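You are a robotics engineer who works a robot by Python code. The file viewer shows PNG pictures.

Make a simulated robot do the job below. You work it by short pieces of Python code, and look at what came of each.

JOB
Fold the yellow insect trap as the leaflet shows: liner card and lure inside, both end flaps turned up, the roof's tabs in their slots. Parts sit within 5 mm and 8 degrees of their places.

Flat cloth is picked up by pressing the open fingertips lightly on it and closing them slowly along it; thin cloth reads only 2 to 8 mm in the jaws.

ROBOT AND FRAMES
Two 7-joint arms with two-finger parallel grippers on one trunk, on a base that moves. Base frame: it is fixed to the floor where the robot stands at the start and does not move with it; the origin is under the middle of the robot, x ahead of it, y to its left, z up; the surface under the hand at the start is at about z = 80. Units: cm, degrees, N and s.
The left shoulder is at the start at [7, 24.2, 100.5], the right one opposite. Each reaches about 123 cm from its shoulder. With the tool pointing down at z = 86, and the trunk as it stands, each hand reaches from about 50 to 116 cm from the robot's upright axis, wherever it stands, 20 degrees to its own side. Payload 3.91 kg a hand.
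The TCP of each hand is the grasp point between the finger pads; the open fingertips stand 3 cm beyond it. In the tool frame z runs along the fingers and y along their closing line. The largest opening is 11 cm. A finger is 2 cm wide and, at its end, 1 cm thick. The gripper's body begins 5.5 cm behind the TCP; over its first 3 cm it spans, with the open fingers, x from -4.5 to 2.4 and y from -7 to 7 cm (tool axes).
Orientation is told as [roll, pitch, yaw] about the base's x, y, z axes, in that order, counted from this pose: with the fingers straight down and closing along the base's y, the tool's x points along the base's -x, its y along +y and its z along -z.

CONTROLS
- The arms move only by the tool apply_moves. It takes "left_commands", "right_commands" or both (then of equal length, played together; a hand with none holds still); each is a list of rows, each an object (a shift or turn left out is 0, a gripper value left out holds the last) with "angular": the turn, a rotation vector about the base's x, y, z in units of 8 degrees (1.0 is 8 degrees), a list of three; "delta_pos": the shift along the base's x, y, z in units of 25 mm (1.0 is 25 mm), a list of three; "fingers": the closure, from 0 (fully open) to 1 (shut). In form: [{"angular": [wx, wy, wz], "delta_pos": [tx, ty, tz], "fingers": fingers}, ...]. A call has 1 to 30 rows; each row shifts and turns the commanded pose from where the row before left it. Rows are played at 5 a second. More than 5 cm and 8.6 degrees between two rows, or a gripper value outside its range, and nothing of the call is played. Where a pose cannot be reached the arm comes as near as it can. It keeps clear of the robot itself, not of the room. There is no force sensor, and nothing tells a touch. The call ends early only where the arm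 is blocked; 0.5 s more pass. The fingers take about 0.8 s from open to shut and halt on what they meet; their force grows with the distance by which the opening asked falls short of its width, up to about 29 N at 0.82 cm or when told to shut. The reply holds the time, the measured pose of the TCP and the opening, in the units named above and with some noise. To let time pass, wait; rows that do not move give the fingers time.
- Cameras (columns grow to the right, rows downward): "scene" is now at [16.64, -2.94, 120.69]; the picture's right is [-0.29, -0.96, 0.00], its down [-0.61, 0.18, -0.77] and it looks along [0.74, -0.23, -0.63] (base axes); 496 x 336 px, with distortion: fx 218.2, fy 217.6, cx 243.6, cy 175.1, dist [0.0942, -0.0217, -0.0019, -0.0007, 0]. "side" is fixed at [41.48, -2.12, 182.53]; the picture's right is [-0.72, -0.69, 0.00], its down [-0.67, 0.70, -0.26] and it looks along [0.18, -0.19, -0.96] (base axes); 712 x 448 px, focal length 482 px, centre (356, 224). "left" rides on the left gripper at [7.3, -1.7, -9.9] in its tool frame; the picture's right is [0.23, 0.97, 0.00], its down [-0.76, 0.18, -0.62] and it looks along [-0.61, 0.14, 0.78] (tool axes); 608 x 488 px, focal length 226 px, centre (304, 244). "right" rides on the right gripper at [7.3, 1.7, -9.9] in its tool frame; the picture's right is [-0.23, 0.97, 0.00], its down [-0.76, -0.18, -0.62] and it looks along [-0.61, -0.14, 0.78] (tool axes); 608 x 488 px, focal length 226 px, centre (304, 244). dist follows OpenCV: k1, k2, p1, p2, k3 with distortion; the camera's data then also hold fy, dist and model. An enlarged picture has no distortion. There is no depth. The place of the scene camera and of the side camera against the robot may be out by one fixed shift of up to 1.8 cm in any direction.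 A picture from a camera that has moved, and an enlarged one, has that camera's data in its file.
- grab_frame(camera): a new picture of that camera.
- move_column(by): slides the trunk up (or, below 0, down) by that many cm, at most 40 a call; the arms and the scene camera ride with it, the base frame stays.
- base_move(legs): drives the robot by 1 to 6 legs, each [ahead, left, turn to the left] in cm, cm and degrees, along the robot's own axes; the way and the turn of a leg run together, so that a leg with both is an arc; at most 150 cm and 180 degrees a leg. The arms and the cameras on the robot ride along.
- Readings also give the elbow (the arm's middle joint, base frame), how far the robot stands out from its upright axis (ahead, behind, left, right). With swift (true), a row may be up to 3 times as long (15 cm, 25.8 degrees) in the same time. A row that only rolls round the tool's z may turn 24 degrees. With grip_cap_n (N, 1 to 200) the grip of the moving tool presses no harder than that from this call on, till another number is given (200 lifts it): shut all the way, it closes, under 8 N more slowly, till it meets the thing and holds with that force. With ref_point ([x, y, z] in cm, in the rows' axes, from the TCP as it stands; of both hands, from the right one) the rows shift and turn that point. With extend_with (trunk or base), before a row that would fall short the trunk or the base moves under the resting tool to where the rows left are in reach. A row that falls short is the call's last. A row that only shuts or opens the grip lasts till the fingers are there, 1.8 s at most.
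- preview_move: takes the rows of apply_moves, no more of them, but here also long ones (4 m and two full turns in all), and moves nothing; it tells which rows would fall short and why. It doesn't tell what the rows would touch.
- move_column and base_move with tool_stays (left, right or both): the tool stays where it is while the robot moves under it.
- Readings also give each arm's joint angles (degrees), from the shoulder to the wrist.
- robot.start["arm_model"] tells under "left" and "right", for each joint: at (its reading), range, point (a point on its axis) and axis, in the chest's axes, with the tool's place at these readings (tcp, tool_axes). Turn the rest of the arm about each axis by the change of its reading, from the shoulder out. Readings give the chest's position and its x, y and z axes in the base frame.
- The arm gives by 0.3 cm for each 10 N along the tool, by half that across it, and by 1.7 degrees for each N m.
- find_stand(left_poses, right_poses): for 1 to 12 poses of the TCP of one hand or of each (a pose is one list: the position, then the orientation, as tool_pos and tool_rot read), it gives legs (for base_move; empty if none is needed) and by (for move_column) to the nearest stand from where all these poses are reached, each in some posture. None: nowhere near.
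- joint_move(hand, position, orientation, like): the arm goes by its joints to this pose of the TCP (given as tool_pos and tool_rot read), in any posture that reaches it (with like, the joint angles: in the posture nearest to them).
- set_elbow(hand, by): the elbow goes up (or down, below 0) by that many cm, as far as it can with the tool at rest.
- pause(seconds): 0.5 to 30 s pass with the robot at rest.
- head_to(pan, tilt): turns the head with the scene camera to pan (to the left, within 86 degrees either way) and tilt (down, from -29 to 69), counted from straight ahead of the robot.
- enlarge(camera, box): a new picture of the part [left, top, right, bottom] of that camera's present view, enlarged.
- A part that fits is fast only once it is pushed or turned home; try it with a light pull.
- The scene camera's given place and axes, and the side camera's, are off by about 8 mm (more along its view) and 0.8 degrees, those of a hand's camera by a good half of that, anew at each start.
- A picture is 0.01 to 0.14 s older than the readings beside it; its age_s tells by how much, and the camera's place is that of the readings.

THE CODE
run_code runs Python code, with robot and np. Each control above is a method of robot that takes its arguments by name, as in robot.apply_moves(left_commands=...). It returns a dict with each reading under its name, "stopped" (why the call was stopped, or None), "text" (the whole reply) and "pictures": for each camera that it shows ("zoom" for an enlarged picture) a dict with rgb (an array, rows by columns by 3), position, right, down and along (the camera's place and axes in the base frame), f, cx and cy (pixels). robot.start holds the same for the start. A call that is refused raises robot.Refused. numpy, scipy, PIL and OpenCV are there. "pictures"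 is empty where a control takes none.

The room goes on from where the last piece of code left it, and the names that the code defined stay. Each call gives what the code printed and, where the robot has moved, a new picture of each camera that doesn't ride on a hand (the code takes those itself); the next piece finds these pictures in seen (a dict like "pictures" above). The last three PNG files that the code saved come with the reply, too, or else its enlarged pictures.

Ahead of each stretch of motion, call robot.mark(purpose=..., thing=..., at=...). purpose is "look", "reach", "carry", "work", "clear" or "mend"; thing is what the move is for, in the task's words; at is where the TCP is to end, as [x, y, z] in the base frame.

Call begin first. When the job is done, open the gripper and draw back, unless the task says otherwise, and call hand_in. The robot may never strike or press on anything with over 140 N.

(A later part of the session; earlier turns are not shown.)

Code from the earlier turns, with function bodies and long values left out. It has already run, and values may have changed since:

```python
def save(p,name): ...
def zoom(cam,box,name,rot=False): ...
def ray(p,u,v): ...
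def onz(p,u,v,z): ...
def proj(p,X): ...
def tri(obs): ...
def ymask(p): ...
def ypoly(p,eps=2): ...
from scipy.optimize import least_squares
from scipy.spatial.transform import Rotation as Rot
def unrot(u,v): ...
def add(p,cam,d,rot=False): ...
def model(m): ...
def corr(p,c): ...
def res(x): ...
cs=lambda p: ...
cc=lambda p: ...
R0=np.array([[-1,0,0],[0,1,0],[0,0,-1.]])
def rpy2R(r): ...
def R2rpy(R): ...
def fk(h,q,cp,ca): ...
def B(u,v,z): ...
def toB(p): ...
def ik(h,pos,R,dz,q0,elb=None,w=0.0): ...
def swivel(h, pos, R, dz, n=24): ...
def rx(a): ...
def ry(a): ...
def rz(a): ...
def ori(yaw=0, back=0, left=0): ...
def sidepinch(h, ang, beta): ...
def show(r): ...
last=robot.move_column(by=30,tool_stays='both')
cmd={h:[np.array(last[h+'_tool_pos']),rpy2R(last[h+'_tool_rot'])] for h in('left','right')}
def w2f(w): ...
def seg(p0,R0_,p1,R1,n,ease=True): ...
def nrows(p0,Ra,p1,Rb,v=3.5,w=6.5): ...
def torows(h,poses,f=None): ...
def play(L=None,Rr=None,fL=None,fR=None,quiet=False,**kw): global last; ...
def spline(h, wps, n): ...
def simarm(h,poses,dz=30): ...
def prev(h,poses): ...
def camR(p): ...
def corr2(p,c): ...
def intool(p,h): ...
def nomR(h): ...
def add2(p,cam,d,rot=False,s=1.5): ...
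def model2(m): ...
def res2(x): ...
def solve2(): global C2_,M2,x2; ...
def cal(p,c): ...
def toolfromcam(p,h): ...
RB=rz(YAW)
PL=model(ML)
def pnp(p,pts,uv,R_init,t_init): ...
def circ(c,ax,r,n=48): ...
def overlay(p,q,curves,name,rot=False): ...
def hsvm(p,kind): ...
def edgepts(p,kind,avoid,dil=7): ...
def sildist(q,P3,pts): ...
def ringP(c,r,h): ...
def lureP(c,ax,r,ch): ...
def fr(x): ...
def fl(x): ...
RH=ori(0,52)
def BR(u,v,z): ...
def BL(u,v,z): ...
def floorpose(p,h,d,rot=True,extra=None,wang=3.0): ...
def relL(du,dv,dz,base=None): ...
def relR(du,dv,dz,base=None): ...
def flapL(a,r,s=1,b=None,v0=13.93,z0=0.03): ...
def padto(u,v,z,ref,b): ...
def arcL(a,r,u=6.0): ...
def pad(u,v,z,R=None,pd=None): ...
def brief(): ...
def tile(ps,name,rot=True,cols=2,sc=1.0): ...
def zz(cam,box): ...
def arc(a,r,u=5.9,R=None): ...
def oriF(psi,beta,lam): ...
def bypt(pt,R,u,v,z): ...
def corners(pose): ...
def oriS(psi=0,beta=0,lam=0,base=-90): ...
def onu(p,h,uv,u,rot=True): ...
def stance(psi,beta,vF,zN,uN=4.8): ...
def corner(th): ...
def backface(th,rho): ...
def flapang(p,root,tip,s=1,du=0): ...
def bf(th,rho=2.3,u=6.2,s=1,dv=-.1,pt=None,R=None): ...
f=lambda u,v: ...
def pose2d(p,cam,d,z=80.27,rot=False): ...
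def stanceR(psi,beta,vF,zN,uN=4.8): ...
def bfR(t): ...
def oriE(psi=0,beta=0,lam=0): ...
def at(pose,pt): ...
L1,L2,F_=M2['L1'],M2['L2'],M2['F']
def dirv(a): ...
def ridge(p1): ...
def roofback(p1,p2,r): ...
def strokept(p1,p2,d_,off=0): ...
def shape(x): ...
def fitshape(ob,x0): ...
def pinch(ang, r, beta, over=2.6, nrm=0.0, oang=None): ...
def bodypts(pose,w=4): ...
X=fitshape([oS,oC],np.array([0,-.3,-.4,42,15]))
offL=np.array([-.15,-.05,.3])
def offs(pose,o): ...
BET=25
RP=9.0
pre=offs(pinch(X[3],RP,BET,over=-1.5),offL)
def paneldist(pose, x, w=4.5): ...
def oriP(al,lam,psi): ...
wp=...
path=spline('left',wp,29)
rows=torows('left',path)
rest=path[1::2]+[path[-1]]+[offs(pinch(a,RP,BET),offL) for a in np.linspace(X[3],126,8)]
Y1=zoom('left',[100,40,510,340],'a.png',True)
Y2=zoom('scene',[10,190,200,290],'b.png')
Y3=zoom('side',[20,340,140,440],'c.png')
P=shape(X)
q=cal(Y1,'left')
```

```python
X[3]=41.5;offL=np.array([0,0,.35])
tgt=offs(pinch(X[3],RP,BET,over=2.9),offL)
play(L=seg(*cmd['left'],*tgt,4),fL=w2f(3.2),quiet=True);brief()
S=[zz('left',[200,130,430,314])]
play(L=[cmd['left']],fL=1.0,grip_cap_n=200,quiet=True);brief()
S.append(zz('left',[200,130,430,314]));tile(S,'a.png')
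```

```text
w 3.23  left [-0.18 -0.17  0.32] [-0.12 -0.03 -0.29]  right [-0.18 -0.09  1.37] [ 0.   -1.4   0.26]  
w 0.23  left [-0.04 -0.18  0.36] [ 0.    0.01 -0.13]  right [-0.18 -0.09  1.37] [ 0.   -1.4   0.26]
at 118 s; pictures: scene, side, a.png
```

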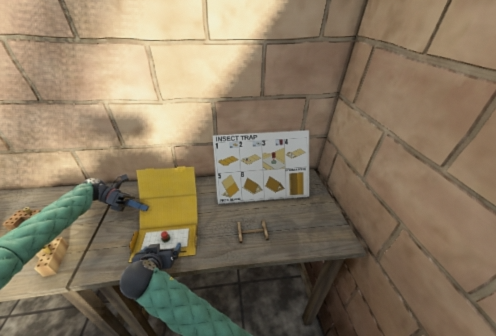

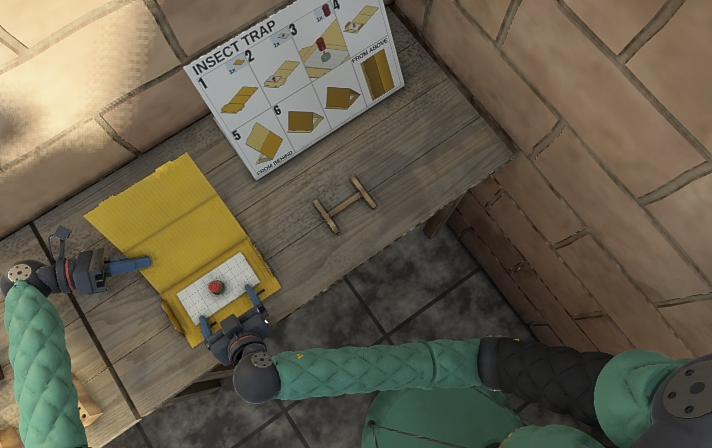

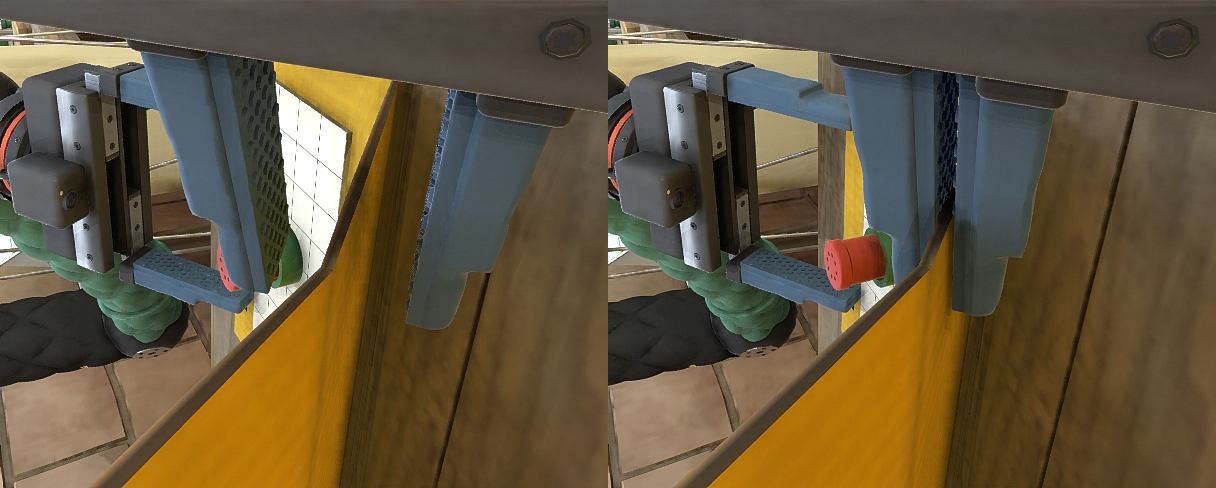

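```python
hp=B(*(rz(X[2])@np.array([F_,0,.15])+[X[0],X[1],0]));hv=RB@rz(X[2])@np.array([0,1.,0])
g0=(cmd['left'][0]+RB@np.array([-.1,-.15,.35]),cmd['left'][1]);A0=X[3]
def wallpose(a,dz=0.08):
    Rq=Rot.from_rotvec(-hv*np.radians(a-A0)).as_matrix()
    return (hp+Rq@(g0[0]-hp)-RB@np.array([-.1,-.15,.35])+[0,0,dz*min(1,(a-A0)/20)],Rq@g0[1])
eR=np.array([1,0,3.]);offR=np.array([-.15,-.1,.1])
def rpose(u,v,z,R=RH): return (B(*(np.array([u,v,z])-offR))-R@eR,R)
pathR=spline('right',[rpose(2.4,0,1.2),rpose(-1,0.2,9),rpose(-1.5,0.3,22)],12)
angs=[A0]*2+list(A0+(119-A0)*np.array([(.5*s+.5*(3*s*s-2*s**3)) for s in np.arange(1,17)/16]))
pathL=[wallpose(a) for a in angs];print(np.round(angs))
pr_=pathR+[pathR[-1]]*(len(pathL)-len(pathR))
for a,p in zip(angs,pr_):
    tip=ridge(a)+12*dirv(a+15);e=toB(p[0]+p[1]@np.array([-1,0,3.]));print(round(a),tip.round(1),e[[0,2]].round(1),end=' | ')
t=robot.preview_move(left_commands=torows('left',pathL),right_commands=torows('right',pr_))['text'];print(t)
```

```text
[ 42.  42.  44.  48.  52.  57.  63.  68.  74.  80.  86.  92.  98. 103. 108. 112. 116. 119.]
42 [29.2 18.2] [4.  1.8] | 42 [29.2 18.2] [3.5 3.5] | 44 [28.3 18.9] [2.7 5.3] | 48 [27.1 19.8] [1.5 7.2] | 52 [25.6 20.8] [0.6 9.3] | 57 [23.8 21.7] [ 0.3 11.6] | 63 [21.7 22.6] [ 0.2 13.8] | 68 [19.4 23.3] [ 0.  16.1] | 74 [17.  23.8] [-0.  18.3] | 80 [14.5 24. ] [-0.1 20.3] | 86 [12. 24.] [-0.1 22. ] | 92 [ 9.6 23.7] [-0.1 23.5] | 98 [ 7.2 23.2] [-0.1 23.5] | 103 [ 5.1 22.5] [-0.1 23.5] | 108 [ 3.2 21.7] [-0.1 23.5] | 112 [ 1.7 20.8] [-0.1 23.5] | 116 [ 0.4 20. ] [-0.1 23.5] | 119 [-0.6 19.3] [-0.1 23.5] | every row is in reach
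at 118 s; pictures: scene, side
```

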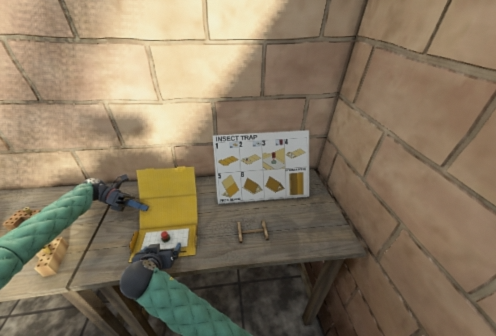

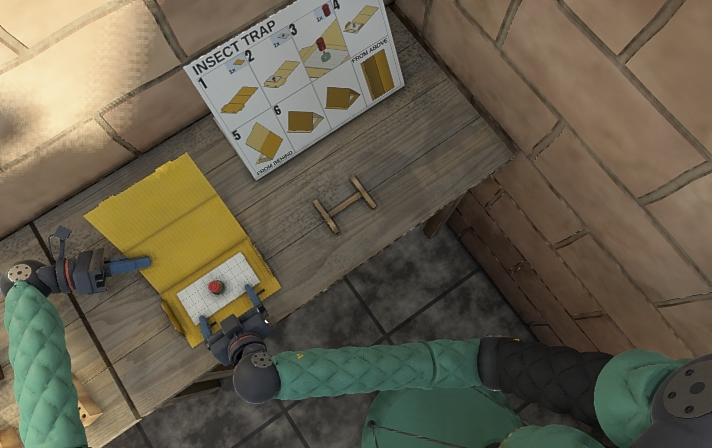

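```python
robot.mark(purpose='work',thing="trap's wall (fold up and over)",at=list(pathL[-1][0]))
play(L=pathL,Rr=pr_,fL=1.0,fR=[w2f(x) for x in [10,10]+list(np.linspace(10,4,10))+[4]*6],quiet=True);brief();show(last)
Z1=zoom('side',[90,200,310,380],'a.png');Z2=zoom('left',[60,20,540,400],'b.png',True);Z3=zoom('right',[60,0,560,330],'c.png',True)
```

```text
w 0.23  left [ 0.05 -0.12  0.46] [0.08 0.16 0.46]  right [ 0.04 -0.18  0.19] [-0.31 -0.1   0.47]  
left B [ 9.16 10.56  8.15] pos [76.32, 18.9, 88.15] rot [-52.4, 52.5, 33.2] w 0.23 elbB [-43.  43.  18.] q [ 33.  45. -45.  93. 118. -59.  72.]
right B [-3.06  0.22 24.72] pos [62.35, 11.07, 104.72] rot [-0.5, -52.1, -10.1] w 4.07 elbB [-32. -33.   1.] q [  20.   -6.  -46.  123.  -35. -106.   39.]
t 122.2 stopped None chest [0.96, 0.54, 130.41] base [-0.07, 0.01, 0.1]
at 122 s; pictures: scene, side, a.png, b.png, c.png
```

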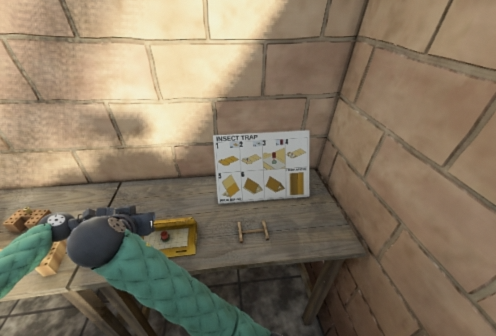

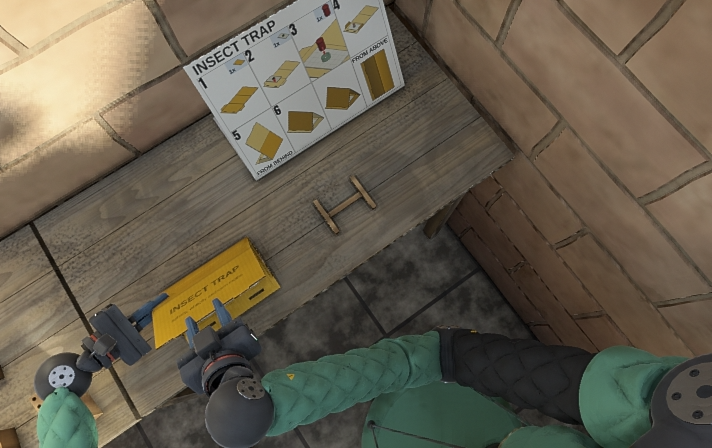

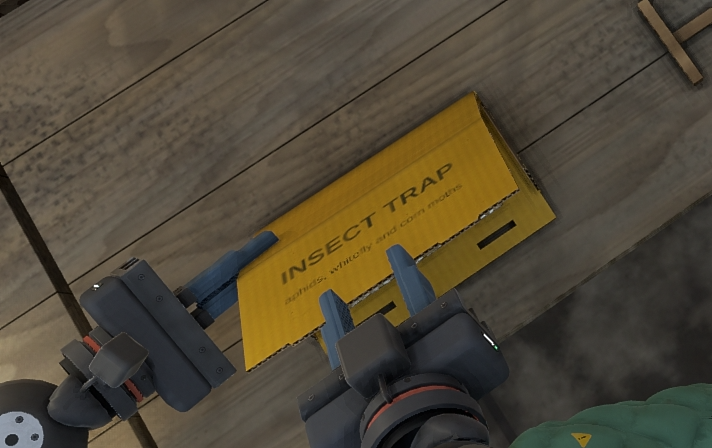

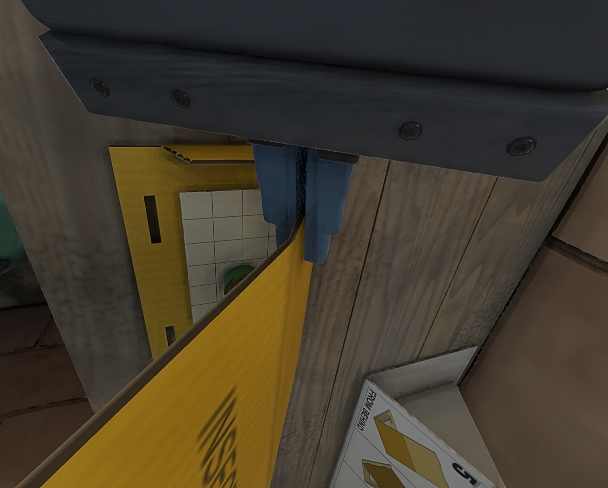

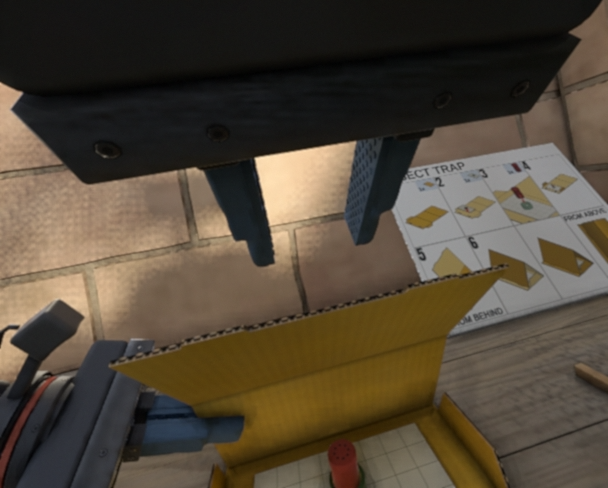

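```python
ob=[(Z1,'side',False,dict(NR=(555,217),ridgeOutR=(483,118),tipR=(520,191),tipL=(246,371),ridgeOutL=(236,273))),(Z2,'left',True,dict(NL=(108,146),sLfl=(155,195),sLnl=(144,195),sLnr=(151,243),sLfr=(162,242),ridgeL=(293,240))),(Z3,'right',True,dict(tipL=(110,367),tipR=(508,266),ridgeL=(190,405),ridgeR=(447,334)))]
X=fitshape(ob,np.array([-.2,-.3,-.4,119,15]));P=shape(X)
for p,c,rot,d in ob:
    for k,uv in d.items(): print(c,k,proj(cal(p,c),P[k])[0]-(unrot(*uv) if rot else uv))
# closing geometry: tab tip over the slot
for p1 in (112,114,116,118,120,122):
    r=ridge(p1);Lt=L2+.39;uS=1.68
    ang=180+np.degrees(np.arccos((r[0]-uS)/Lt));tip=r+Lt*dirv(ang);print(p1,'phi2',round(ang-p1,1),'tab tip',tip,'shoulder',r+L2*dirv(ang),'lowest corner z',(tip+.15*dirv(ang+90))[1].round(2))
```

```text
du,dv,yaw,phi1,phi2 [ -0.15  -0.01  -0.14 118.85  17.29] rms 2.2
side NR [0.43 1.07]
side ridgeOutR [-2.17  0.7 ]
side tipR [ 0.1  -0.24]
side tipL [1.51 3.95]
side ridgeOutL [-0.99  8.3 ]
left NL [-1.97  0.23]
left sLfl [-0.59  0.88]
left sLnl [-0.7   0.44]
left sLnr [-1.49  1.01]
left sLfr [-0.39  0.87]
left ridgeL [4.08 1.85]
right tipL [-1.74  3.75]
right tipR [-2.55  0.1 ]
right ridgeL [-2.05  3.33]
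right ridgeR [-0.58  1.65]
112 phi2 120.0 tab tip [1.68 1.92] shoulder [1.92 2.23] lowest corner z 1.83
114 phi2 120.3 tab tip [1.68 1.47] shoulder [1.91 1.78] lowest corner z 1.38
116 phi2 120.5 tab tip [1.68 1.03] shoulder [1.9  1.35] lowest corner z 0.94
118 phi2 120.6 tab tip [1.68 0.6 ] shoulder [1.88 0.93] lowest corner z 0.52
120 phi2 120.7 tab tip [1.68 0.18] shoulder [1.87 0.52] lowest corner z 0.1
122 phi2 120.6 tab tip [ 1.68 -0.23] shoulder [1.86 0.11] lowest corner z -0.3
at 122 s; pictures: none, as the robot has not moved
```

```python
offR=np.array([-.1,-.15,.15]);RC=8.8
def roofpose(p1,dr,lean,r=RC,v=0.3):
    a=roofback(p1,dr-p1,r);return rpose(a[0]+X[0],v,a[1],ori(X[2],lean))
drs=[136,143,152,162,172,182,192,202,211,219,226,231,234.5]
pathR=[rpose(-.3,.3,21.3),rpose(1.0,.3,19.3)]+[roofpose(117,d_,52+11*np.clip((d_-170)/60,0,1)) for d_ in drs]
pathL=[wallpose(118),wallpose(117)]
pl_=pathL+[pathL[-1]]*(len(pathR)-2)
t=robot.preview_move(left_commands=torows('left',pl_),right_commands=torows('right',pathR))['text'];print(t)
if t.startswith('every'):
    robot.mark(purpose='work',thing="roof (fold down, tabs to their slots)",at=list(pathR[-1][0]))
    play(L=pl_,Rr=pathR,fL=1.0,quiet=True);brief();show(last)
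    a1=zoom('left',[370,190,490,310],'a.png',True);a2=zoom('right',[60,60,560,300],'b.png',True);a3=zoom('side',[140,225,300,360],'c.png')
```

```text
every row is in reach
w 0.23  left [-0.04 -0.18  0.32] [ 0.03 -0.34  0.4 ]  right [-0.16 -0.3  -0.01] [-0.05 -0.2   0.31]  
left B [ 9.35 10.51  8.16] pos [76.49, 18.81, 88.16] rot [-50.7, 53.6, 34.5] w 0.23 elbB [-43.  43.  18.] q [ 34.  44. -46.  92. 118. -59.  74.]
right B [0.43 0.15 5.92] pos [65.77, 10.34, 85.92] rot [-0.1, -63.2, -10.7] w 4.07 elbB [-37. -43.  -2.] q [ 12.   4. -51. 109. -43. -81.  58.]
t 125.6 stopped None chest [0.82, 0.38, 130.53] base [-0.07, 0.01, 0.1]
at 126 s; pictures: scene, side, a.png, b.png, c.png
```

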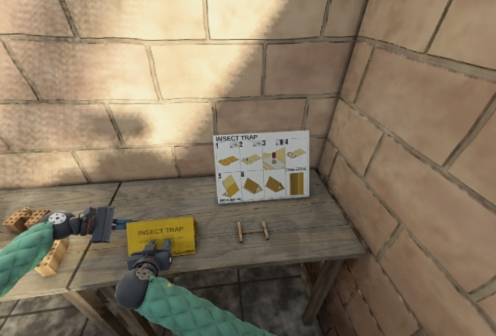

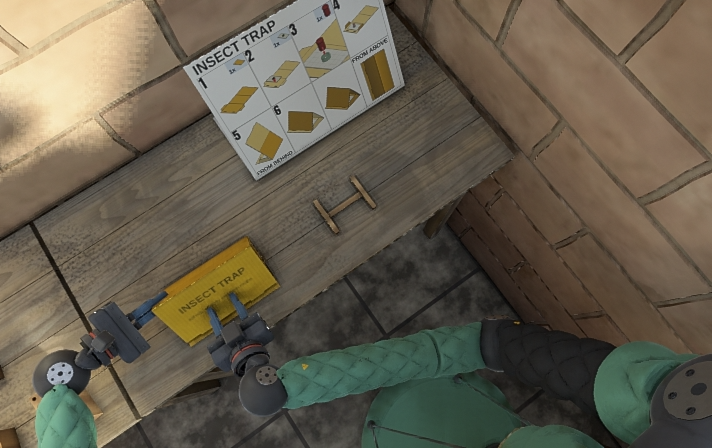

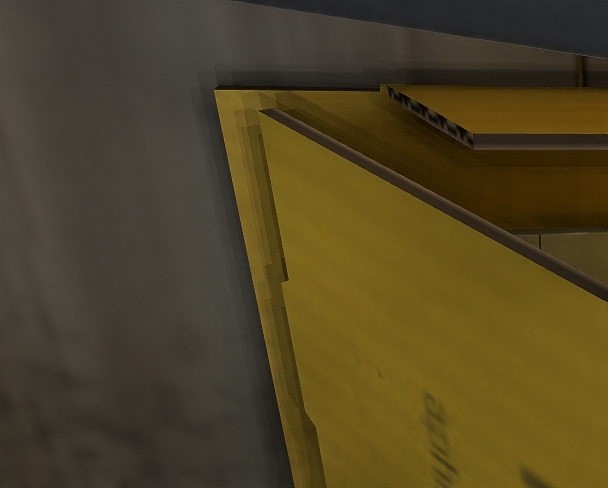

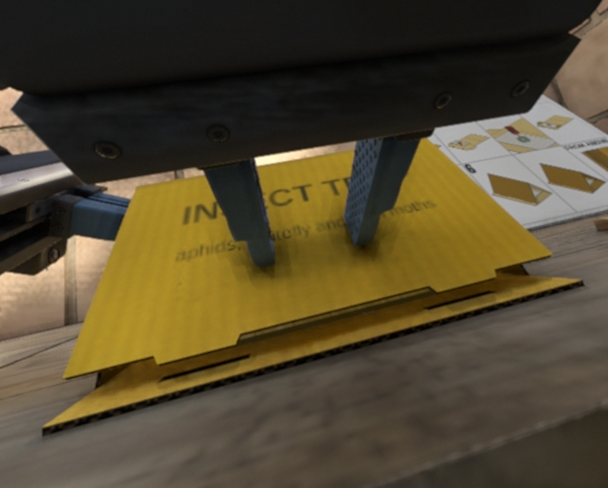

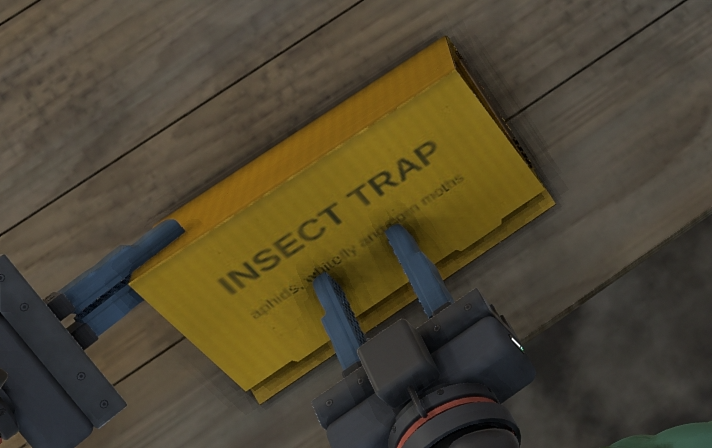

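```python
def local(p1,p2):
    P={}
    for s,S_ in((1,'L'),(-1,'R')):
        for k in PL:
            if k in('N'+S_,S_+'nr',S_+'fr','c1'+S_) or k.startswith('s'+S_): P[k]=PL[k]+[0,0,.3]
        r=ridge(p1);a=r+.17*dirv(p1+p2/2-90);P['ridgeOut'+S_]=np.array([a[0],s*11,a[1]])
        a=roofback(p1,p2,L2);P['tipOut'+S_]=np.array([a[0],s*11,a[1]])
        P['tab'+S_+'or']=np.array([a[0],s*7.7,a[1]]);P['tab'+S_+'ir']=np.array([a[0],s*4.27,a[1]])
        a=roofback(p1,p2,L2+.39);P['tab'+S_+'o']=np.array([a[0],s*7.48,a[1]]);P['tab'+S_+'i']=np.array([a[0],s*4.49,a[1]])
        a=ridge(p1)+L2*dirv(p1+p2)+.15*dirv(p1+p2+90);P['tipIn'+S_]=np.array([a[0],s*11,a[1]])
    return P
def fitfull(ob,x0,verbose=False):
    n=len(ob)
    def f(x):
        P=local(x[6],x[7]);R=Rot.from_rotvec(np.radians(x[3:6])).as_matrix();r=[]
        for i,(p,c,rot,d) in enumerate(ob):
            q=cal(p,c);q['position']=q['position']+x[8+3*i:11+3*i]
            for k,uv in d.items():
                W=B(*(R@P[k]+x[:3]));r+=list((proj(q,W)[0]-(unrot(*uv) if rot else uv))/max(1.5,.03*p['f']/np.linalg.norm(W-p['position'])))
        return np.r_[r,x[8:]/.12,x[3:5]/.7]
    s=least_squares(f,np.r_[x0[0],x0[1],0,0,0,x0[2],x0[3],x0[4],np.zeros(3*n)]);x=s.x
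    p1,p2=x[6:8];tip=ridge(p1)+(L2+.39)*dirv(p1+p2)
    print('floor',x[:3],'rot',x[3:6],'phi',x[6:8],'rms',round(float(np.sqrt(np.mean(s.fun**2))),2),'tab tip centre',tip,'(slot 1.36..1.99)')
    if verbose: print(s.fun.round(1))
    return x
ob=[(a2,'right',True,dict(NL=(43,428),NR=(582,280),sLnl=(160,381),sLnr=(250,357),sRnl=(423,310),sRnr=(497,293),tipOutL=(64,377),tipOutR=(551,255),tabLo=(157,363),tabLi=(237,344),tabRi=(436,291),tabRo=(495,277),ridgeOutL=(137,186))),
(a1,'left',True,dict(NL=(215,90),Lnr=(381,92),tipOutL=(259,111))),(a3,'side',False,dict(NL=(259,404),NR=(555,204),tipOutL=(250,392),tipOutR=(546,191),ridgeOutL=(129,285),ridgeOutR=(455,66)))]
xf=fitfull(ob,[-.15,0,-.1,117,117],True)
```

```text
floor [ 0.08 -0.14 -0.21] rot [ 0.13  0.74 -0.07] phi [118.42 115.75] rms 0.83 tab tip centre [0.83 1.07] (slot 1.36..1.99)
[-0.3  1.3  1.   0.2  1.  -1.   0.4 -0.9 -3.1 -0.5  0.2  0.4  0.1  0.  -0.   0.7 -0.9 -0.2  0.9  0.4 -0.2 -0.5  0.5  0.1 -0.1 -0.4 -0.  -0.3 -0.5  0.3  0.4
 -0.   0.8  0.7  0.7 -0.7 -2.4 -0.  -0.5 -1.8  0.4  0.1  0.9  2.   0.2 -0.5 -0.2  0.1 -0.   0.2 -0.4  0.5  0.   0.2  1.1]
at 126 s; pictures: none, as the robot has not moved
```

```python
play(Rr=[relR(.3,0,-.2),relR(.59,0,-.38)],quiet=True);brief()
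a1=zoom('left',[385,215,465,295],'a.png',True);a2=zoom('right',[60,60,560,300],'b.png',True);a4=zoom('right',[335,100,455,170],'c.png',True)
```

```text
w 0.23  left [-0.01 -0.17  0.34] [ 0.22 -0.28  0.25]  right [-0.13 -0.19  0.08] [-0.05 -0.2   0.11]
at 126 s; pictures: scene, side, a.png, b.png, c.png
```

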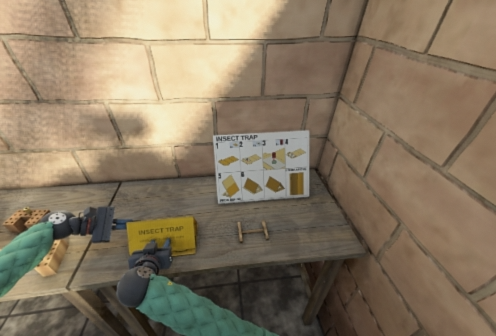

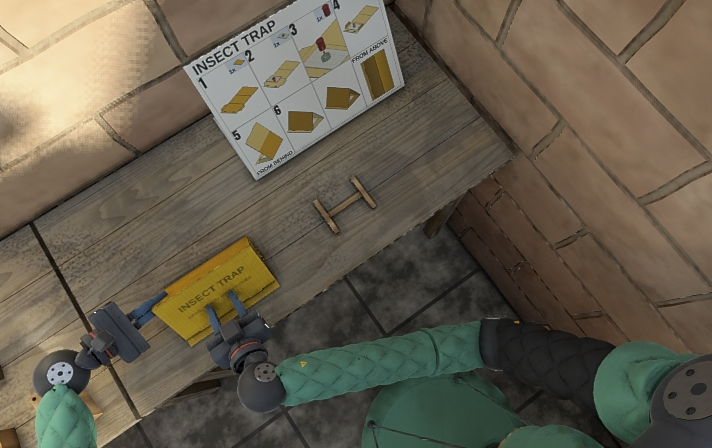

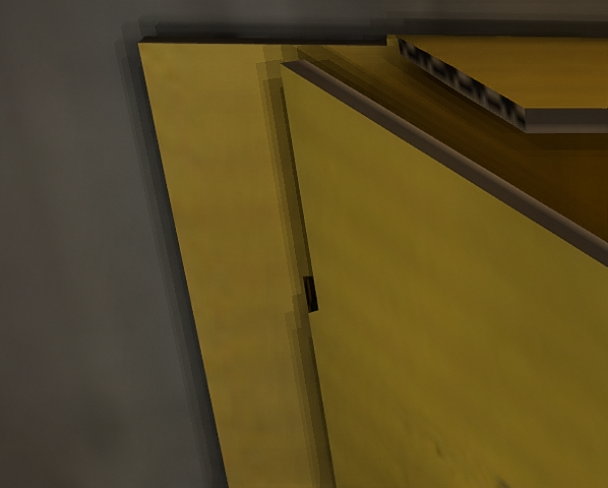

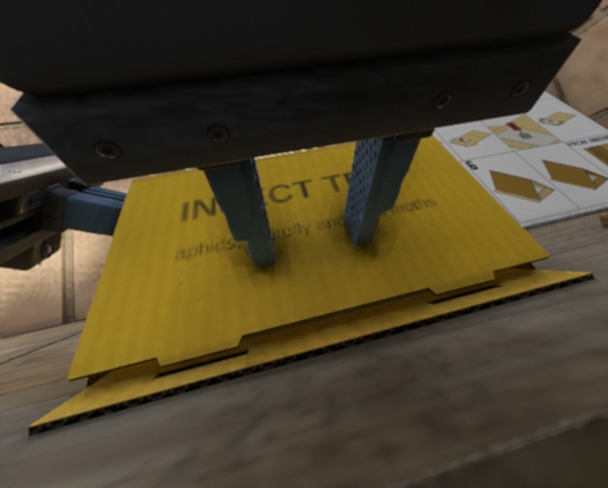

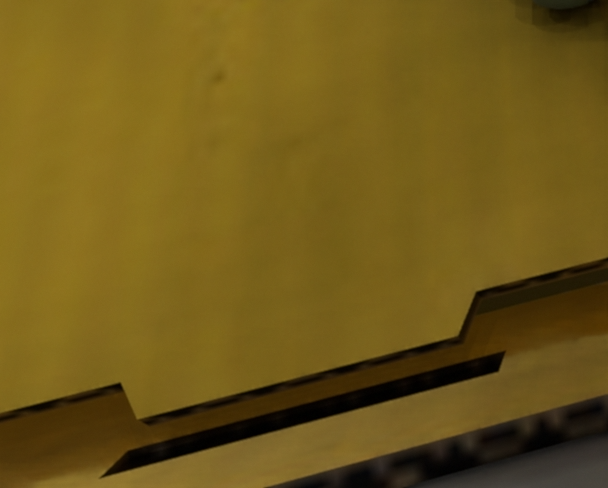

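```python
ob=[(a2,'right',True,dict(NL=(29,428),NR=(594,273),tipOutL=(68,378),tipOutR=(550,257),tabRi=(434,294),tabRo=(494,279),sRnl=(428,303))),
(a4,'right',True,dict(sLnl=(101,477),sLfl=(128,452),sLfr=(505,351),sLnr=(500,372),tabLor=(121,383),tabLo=(136,419),tabLi=(459,337),tabLir=(476,292))),
(a1,'left',True,dict(NL=(138,42),Lnr=(387,45),tipOutL=(281,64),tipInL=(300,59),sLnl=(303,277)))]
xf=fitfull(ob,[-.15,0,-.1,118,120],True)
```

```text
floor [ 0.03 -0.09 -0.16] rot [ 0.01 -0.17 -0.23] phi [118.29 120.01] rms 0.78 tab tip centre [1.57 0.6 ] (slot 1.36..1.99)
[ 0.1  1.3  1.5  0.2  0.9 -0.9  0.   0.8 -0.9 -0.1  0.6 -0.1 -2.6 -1.4  0.4 -0.8 -0.8  0.7 -0.3 -0.1  0.9 -0.4  0.5  0.7 -0.8 -0.7  0.7 -0.2 -0.6  0.8 -0.1
 -0.2 -0.7 -0.8  1.5  0.6 -1.8  0.   1.   0.4 -0.3 -0.2  0.2  0.3 -0.1 -0.1 -0.1  0.3 -0.1  0.  -0.2]
at 126 s; pictures: none, as the robot has not moved
```

```python
r0=[cmd['right'][0].copy(),cmd['right'][1].copy()];e0=r0[0]+r0[1]@eR
def rfollow(da,inw=0):
    Rq=Rot.from_rotvec(-hv*np.radians(da)).as_matrix();return (r0[0]+(hp+Rq@(e0-hp))-e0+RB@np.array([inw,0,0]),r0[1])
robot.mark(purpose='work',thing="roof's tabs (into their slots)",at=list(rfollow(3)[0]))
das=[1,2,3.0]
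play(L=[wallpose(117+d_) for d_ in das],Rr=[rfollow(d_,.04) for d_ in das],fL=1.0,quiet=True);brief()
a1=zoom('left',[385,215,465,295],'a.png',True);a2=zoom('right',[60,60,560,300],'b.png',True);a4=zoom('right',[335,110,455,180],'c.png',True)
```

```text
w 0.23  left [ 0.24 -0.17  0.36] [ 0.23 -0.07  0.6 ]  right [-0.04 -0.3   0.15] [-0.05 -0.3   0.11]
at 128 s; pictures: scene, side, a.png, b.png, c.png
```

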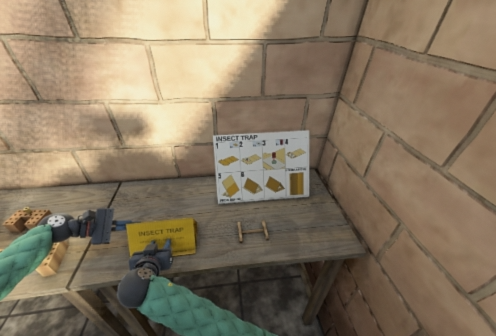

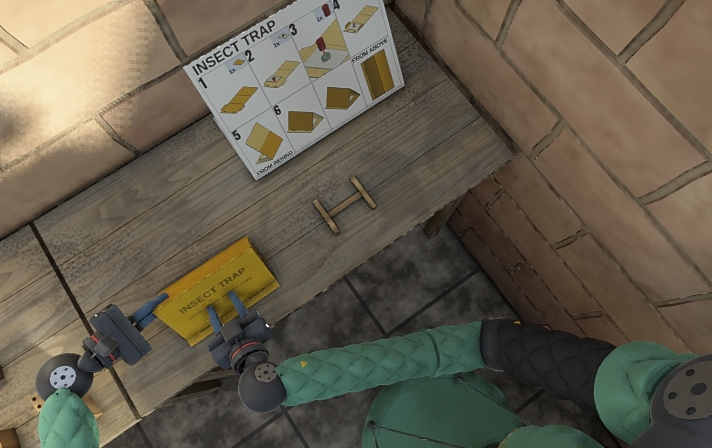

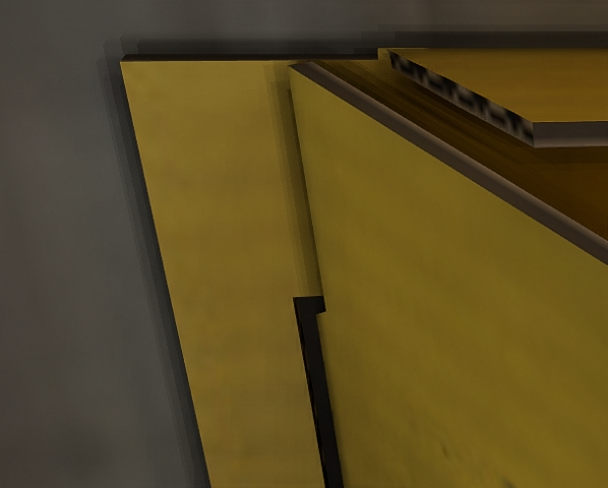

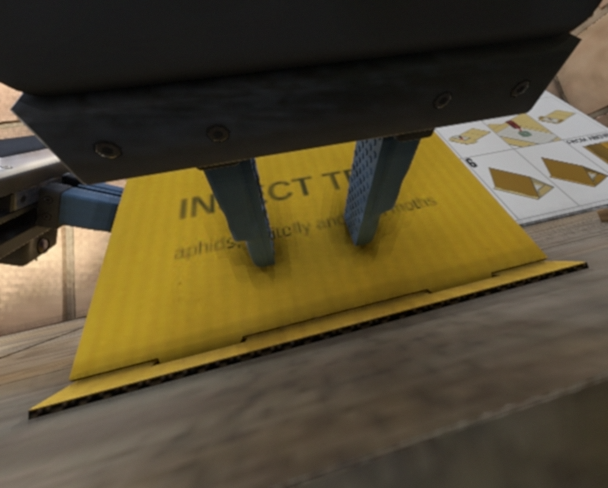

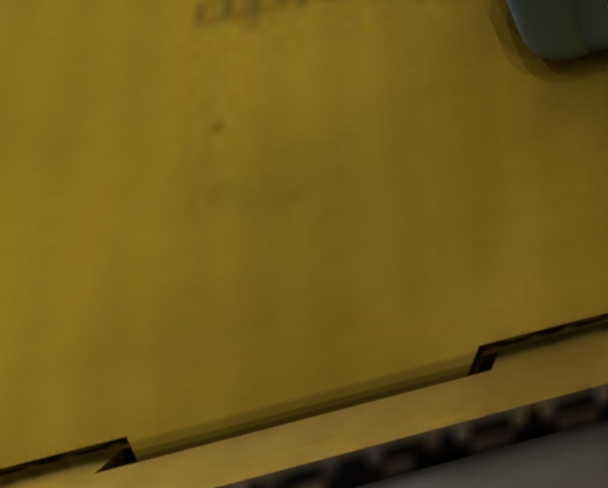

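```python
ob=[(a2,'right',True,dict(NL=(29,412),NR=(586,261),tipOutL=(70,378),tipOutR=(549,259))),
(a4,'right',True,dict(sLnl=(96,472),sLnr=(491,370),tabLor=(127,437),tabLir=(480,346))),
(a1,'left',True,dict(NL=(121,61),Lnr=(378,60),tipOutL=(288,66),tipInL=(308,61),sLnl=(293,297)))]
xf=fitfull(ob,[-.15,0,-.1,120,120])
das=[4,5]
play(L=[wallpose(117+d_) for d_ in das],Rr=[rfollow(3.6,.0),rfollow(4.2,-.02)],fL=1.0,quiet=True);brief()
a1=zoom('left',[385,215,465,295],'a.png',True);a2=zoom('right',[60,60,560,300],'b.png',True);a4=zoom('right',[335,110,455,180],'c.png',True)
```

```text
floor [ 0.01 -0.18 -0.17] rot [ 0.11 -0.33  0.54] phi [120.61 120.76] rms 0.65 tab tip centre [1.7  0.04] (slot 1.36..1.99)
w 0.24  left [ 0.16 -0.04  0.68] [0.23 0.44 0.75]  right [-0.06 -0.13  0.39] [ 0.14 -0.3   0.37]
at 128 s; pictures: scene, side, a.png, b.png, c.png
```

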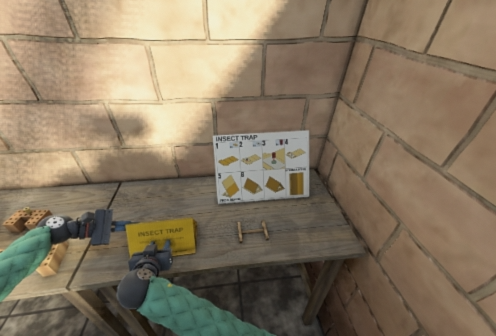

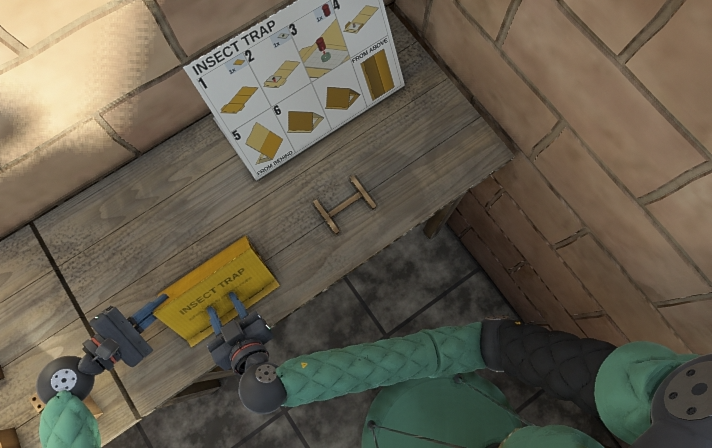

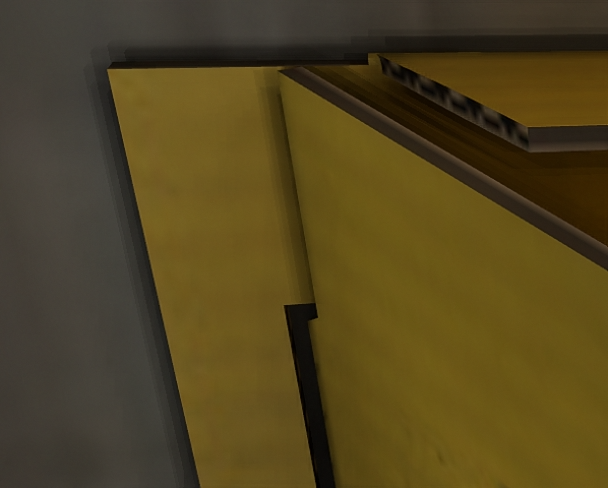

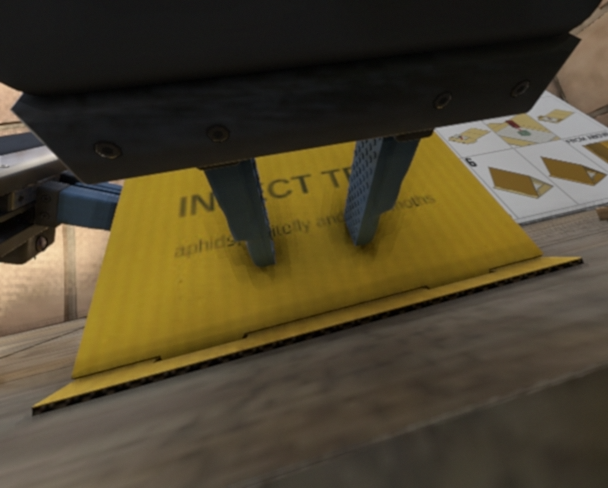

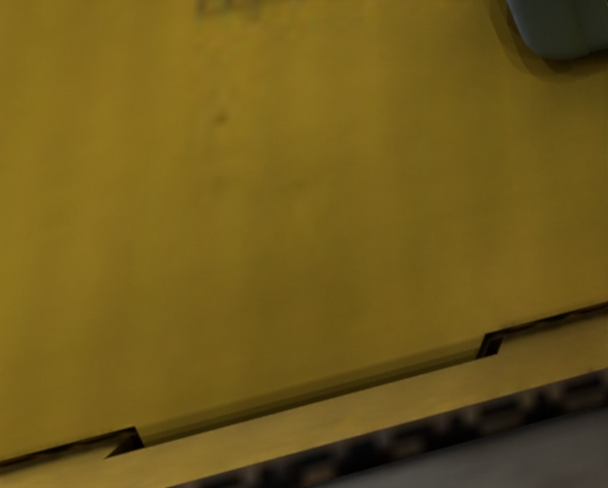

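```python
robot.mark(purpose='work',thing="roof's tabs (light pull to check)",at=list(wallpose(117)[0]))
play(L=[wallpose(120.3),wallpose(120),wallpose(118.5),wallpose(117)],Rr=[rfollow(3,-.25),rfollow(2,-.5),rfollow(1,-.6),rfollow(0,-.7)],fL=1.0,quiet=True);brief()
a1=zoom('left',[385,215,465,295],'a.png',True);a2=zoom('right',[60,60,560,300],'b.png',True);a4=zoom('right',[335,110,455,180],'c.png',True)
```

```text
w 0.23  left [-0.13 -0.14  0.34] [ 0.12 -0.1   0.17]  right [-0.12 -0.25  0.1 ] [ 0.05 -0.1   0.29]
at 129 s; pictures: scene, side, a.png, b.png, c.png
```

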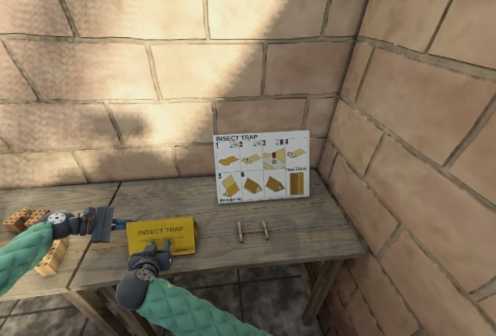

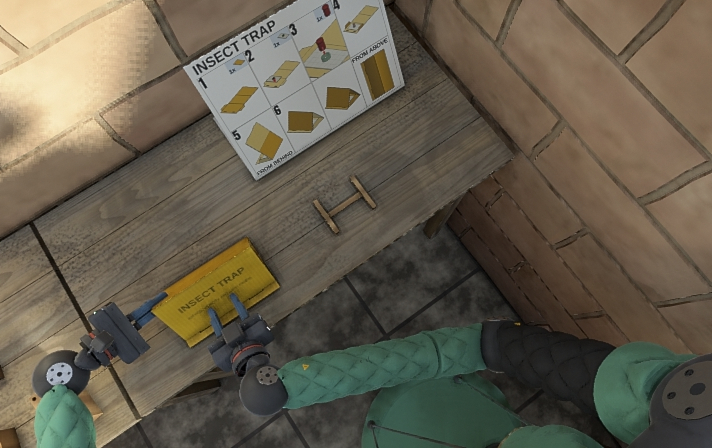

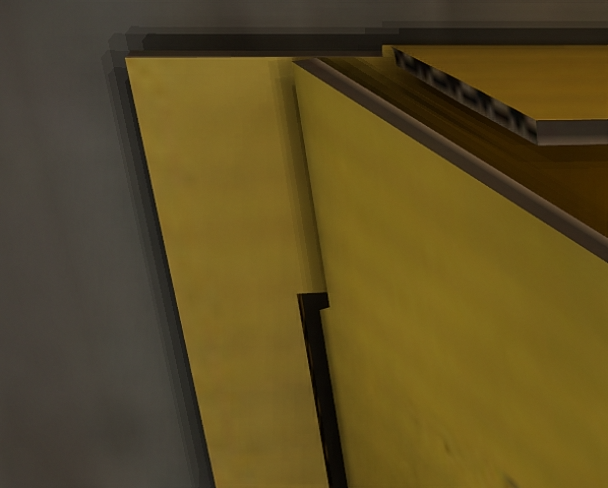

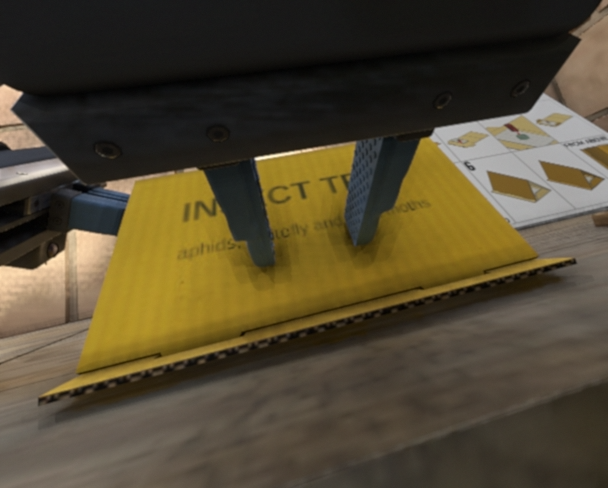

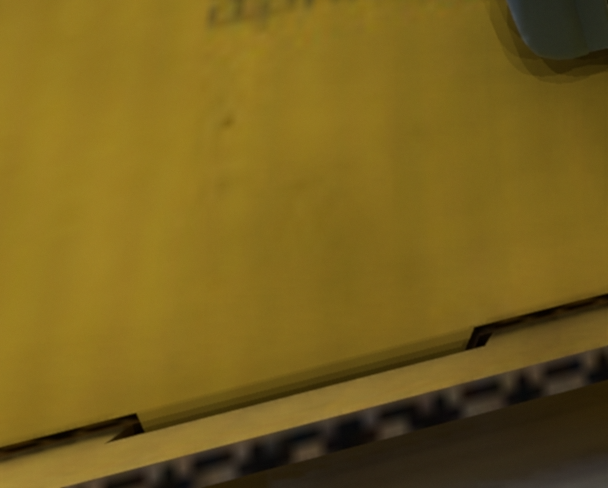

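```python
robot.mark(purpose='clear',thing='insect trap',at=list(wallpose(120)[0]))
play(L=[wallpose(118.6,.04),wallpose(119.9,.0)],Rr=[relR(-.8,0,.3),relR(-2,0,.8)],fL=1.0,quiet=True)
play(L=[cmd['left']],fL=w2f(1.7),quiet=True);brief()
zl=cmd['left'][1][:,2];pL0=cmd['left'][0].copy()
pathL=spline('left',[(pL0-5*zl,cmd['left'][1]),(pL0-11*zl+[0,0,1.5],cmd['left'][1])],7)
pathR=spline('right',[(cmd['right'][0]+RB@np.array([-5,-3,5]),cmd['right'][1])],7)
t=robot.preview_move(left_commands=torows('left',pathL),right_commands=torows('right',pathR))['text'];print(t)
if t.startswith('every'):
    robot.mark(purpose='clear',thing='insect trap',at=list(pathL[-1][0]))
    play(L=pathL,Rr=pathR,fL=[w2f(x) for x in(1.7,1.7,1.7,3,7,11,11)],fR=[w2f(x) for x in(5,7,9,11,11,11,11)],quiet=True);brief();show(last)
    b1=zoom('left',[220,130,460,330],'a.png',True);b2=zoom('right',[130,20,530,270],'b.png',True);b3=zoom('side',[135,220,305,365],'c.png')
```

```text
w 1.72  left [-0.15 -0.31  0.2 ] [-0.13  0.04  0.36]  right [-0.18 -0.15  0.12] [-0.  -0.1  0.2]  
every row is in reach
w 10.99  left [-0.26 -0.12  0.16] [0.12 0.13 0.05]  right [-0.25 -0.32  0.15] [-0.09  0.1   0.42]  
left B [ 6.49 20.55 13.23] pos [75.59, 29.21, 93.23] rot [-53.4, 51.8, 32.0] w 10.99 elbB [-47.  47.  22.] q [ 32.  52. -40.  93. 124. -64.  69.]
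right B [-6.76 -2.86 11.5 ] pos [58.13, 8.75, 91.5] rot [-0.2, -62.9, -10.5] w 10.99 elbB [-40. -44.  -3.] q [  8.   5. -53. 121. -45. -88.  53.]
t 132.8 stopped None chest [0.74, 0.49, 130.52] base [-0.07, 0.01, 0.1]
at 133 s; pictures: scene, side, a.png, b.png, c.png
```

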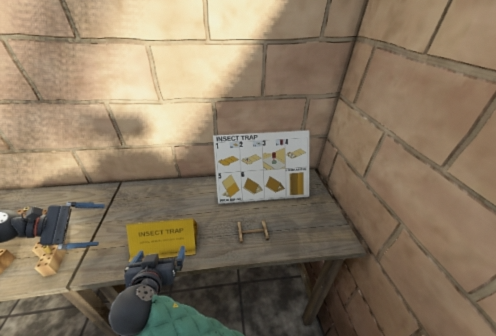

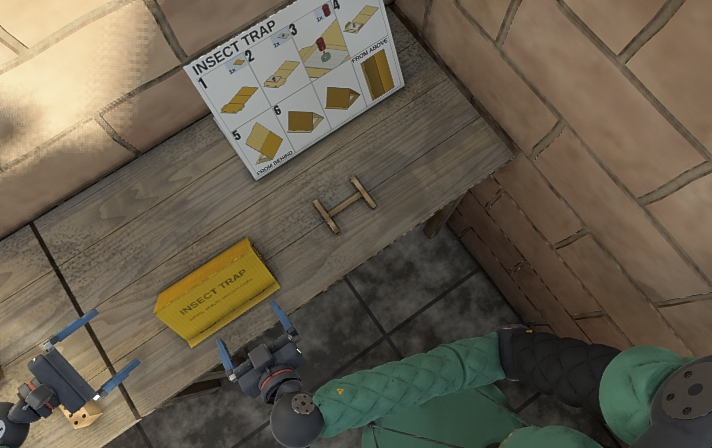

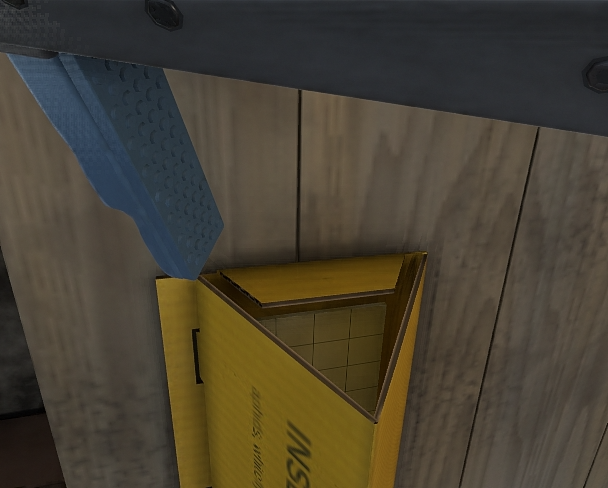

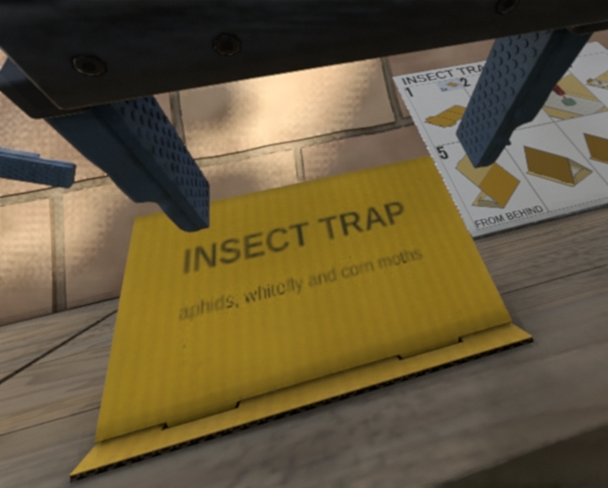

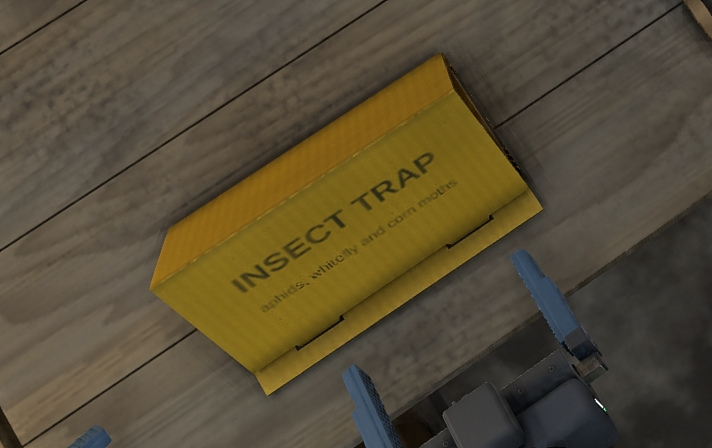

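```python
c1=zoom('left',[285,150,405,240],'a.png',True);c2=zoom('side',[235,230,295,300],'b.png');c3=zoom('scene',[175,212,210,260],'c.png')
```

```text
at 133 s; pictures: a.png, b.png, c.png
```

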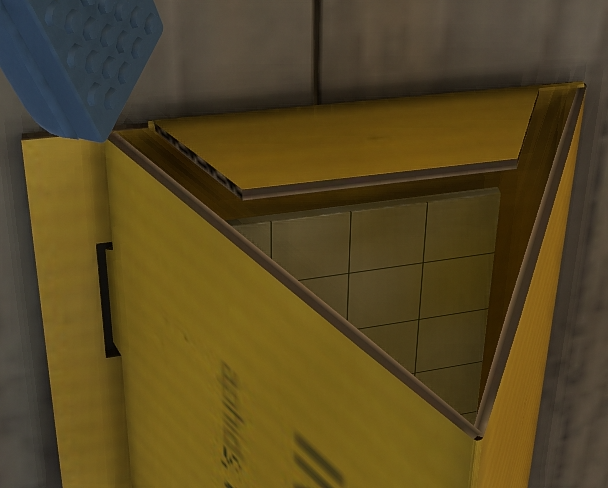

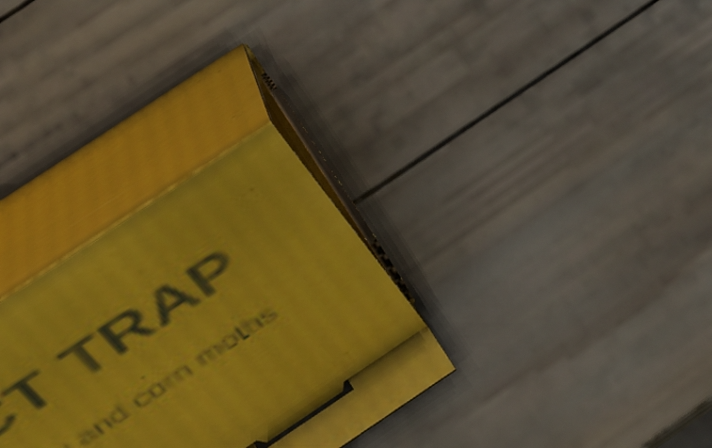

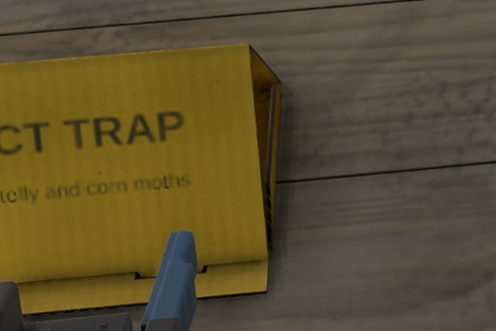

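```python
ob=[(c1,'left',True,dict(NL=(22,139),sLnl=(96,243),sLnr=(106,357),tipOutL=(107,137),ridgeOutL=(478,438),Lnr=(148,127)))]
xf=fitfull(ob,[0,-.1,0,120.5,120.6])
q=cal(c1,'left');q['position']=q['position']+xf[8:11];Rf=RB@Rot.from_rotvec(np.radians(xf[3:6])).as_matrix();tf=B(*xf[:3])
def infloor(uv,z):
    o,dv=ray(q,*unrot(*uv));o=Rf.T@(o-tf);dv=Rf.T@dv;return o+dv*(z-o[2])/dv[2]
print('liner far-left corner (11.5,8)',infloor((499,193),.52),'grid',infloor((424,262),.52),infloor((349,273),.52))
for a in(82,86,90):
    t=np.radians(a);print('left flap',a,[np.array(unrot(*proj(q,tf+Rf@np.array([u,11+3.15*np.cos(t)+.15*np.sin(t),.15+3.15*np.sin(t)-.15*np.cos(t)]))[0])) for u in(4.47,10.66)],'seen (243,190) (517,159)')
q2=cal(c2,'side');d0=(455,370)-proj(q2,tf+Rf@local(120.5,120.6)['NR'])[0]
for a in(75,80,85,90):
    t=np.radians(a);print('right flap',a,[proj(q2,tf+Rf@np.array([u,-(11+3.15*np.cos(t)+.15*np.sin(t)),.15+3.15*np.sin(t)-.15*np.cos(t)]))[0]+d0 for u in(4.47,10.66)],'seen (377,238) (276,89)')
```

```text
floor [-0.05 -0.09  0.01] rot [-0.1   0.21 -0.07] phi [119.8  121.17] rms 0.37 tab tip centre [1.77 0.17] (slot 1.36..1.99)
liner far-left corner (11.5,8) [11.53  7.94  0.52] grid [9.57 5.94 0.52] [7.53 5.94 0.52]
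left flap 82 [array([238.72, 171.23]), array([512.88, 140.17])] seen (243,190) (517,159)
left flap 86 [array([239.08, 180.47]), array([512.49, 148.8 ])] seen (243,190) (517,159)
left flap 90 [array([239.36, 189.3 ]), array([511.88, 157.08])] seen (243,190) (517,159)
right flap 75 [array([392.29, 230.4 ]), array([292.46,  80.43])] seen (377,238) (276,89)
right flap 80 [array([385.09, 234.61]), array([285.24,  84.42])] seen (377,238) (276,89)
right flap 85 [array([377.86, 239.05]), array([278.02,  88.68])] seen (377,238) (276,89)
right flap 90 [array([370.67, 243.67]), array([270.86,  93.15])] seen (377,238) (276,89)
at 133 s; pictures: none, as the robot has not moved
```

Request:
hand_in()

```text
Handed in.
```

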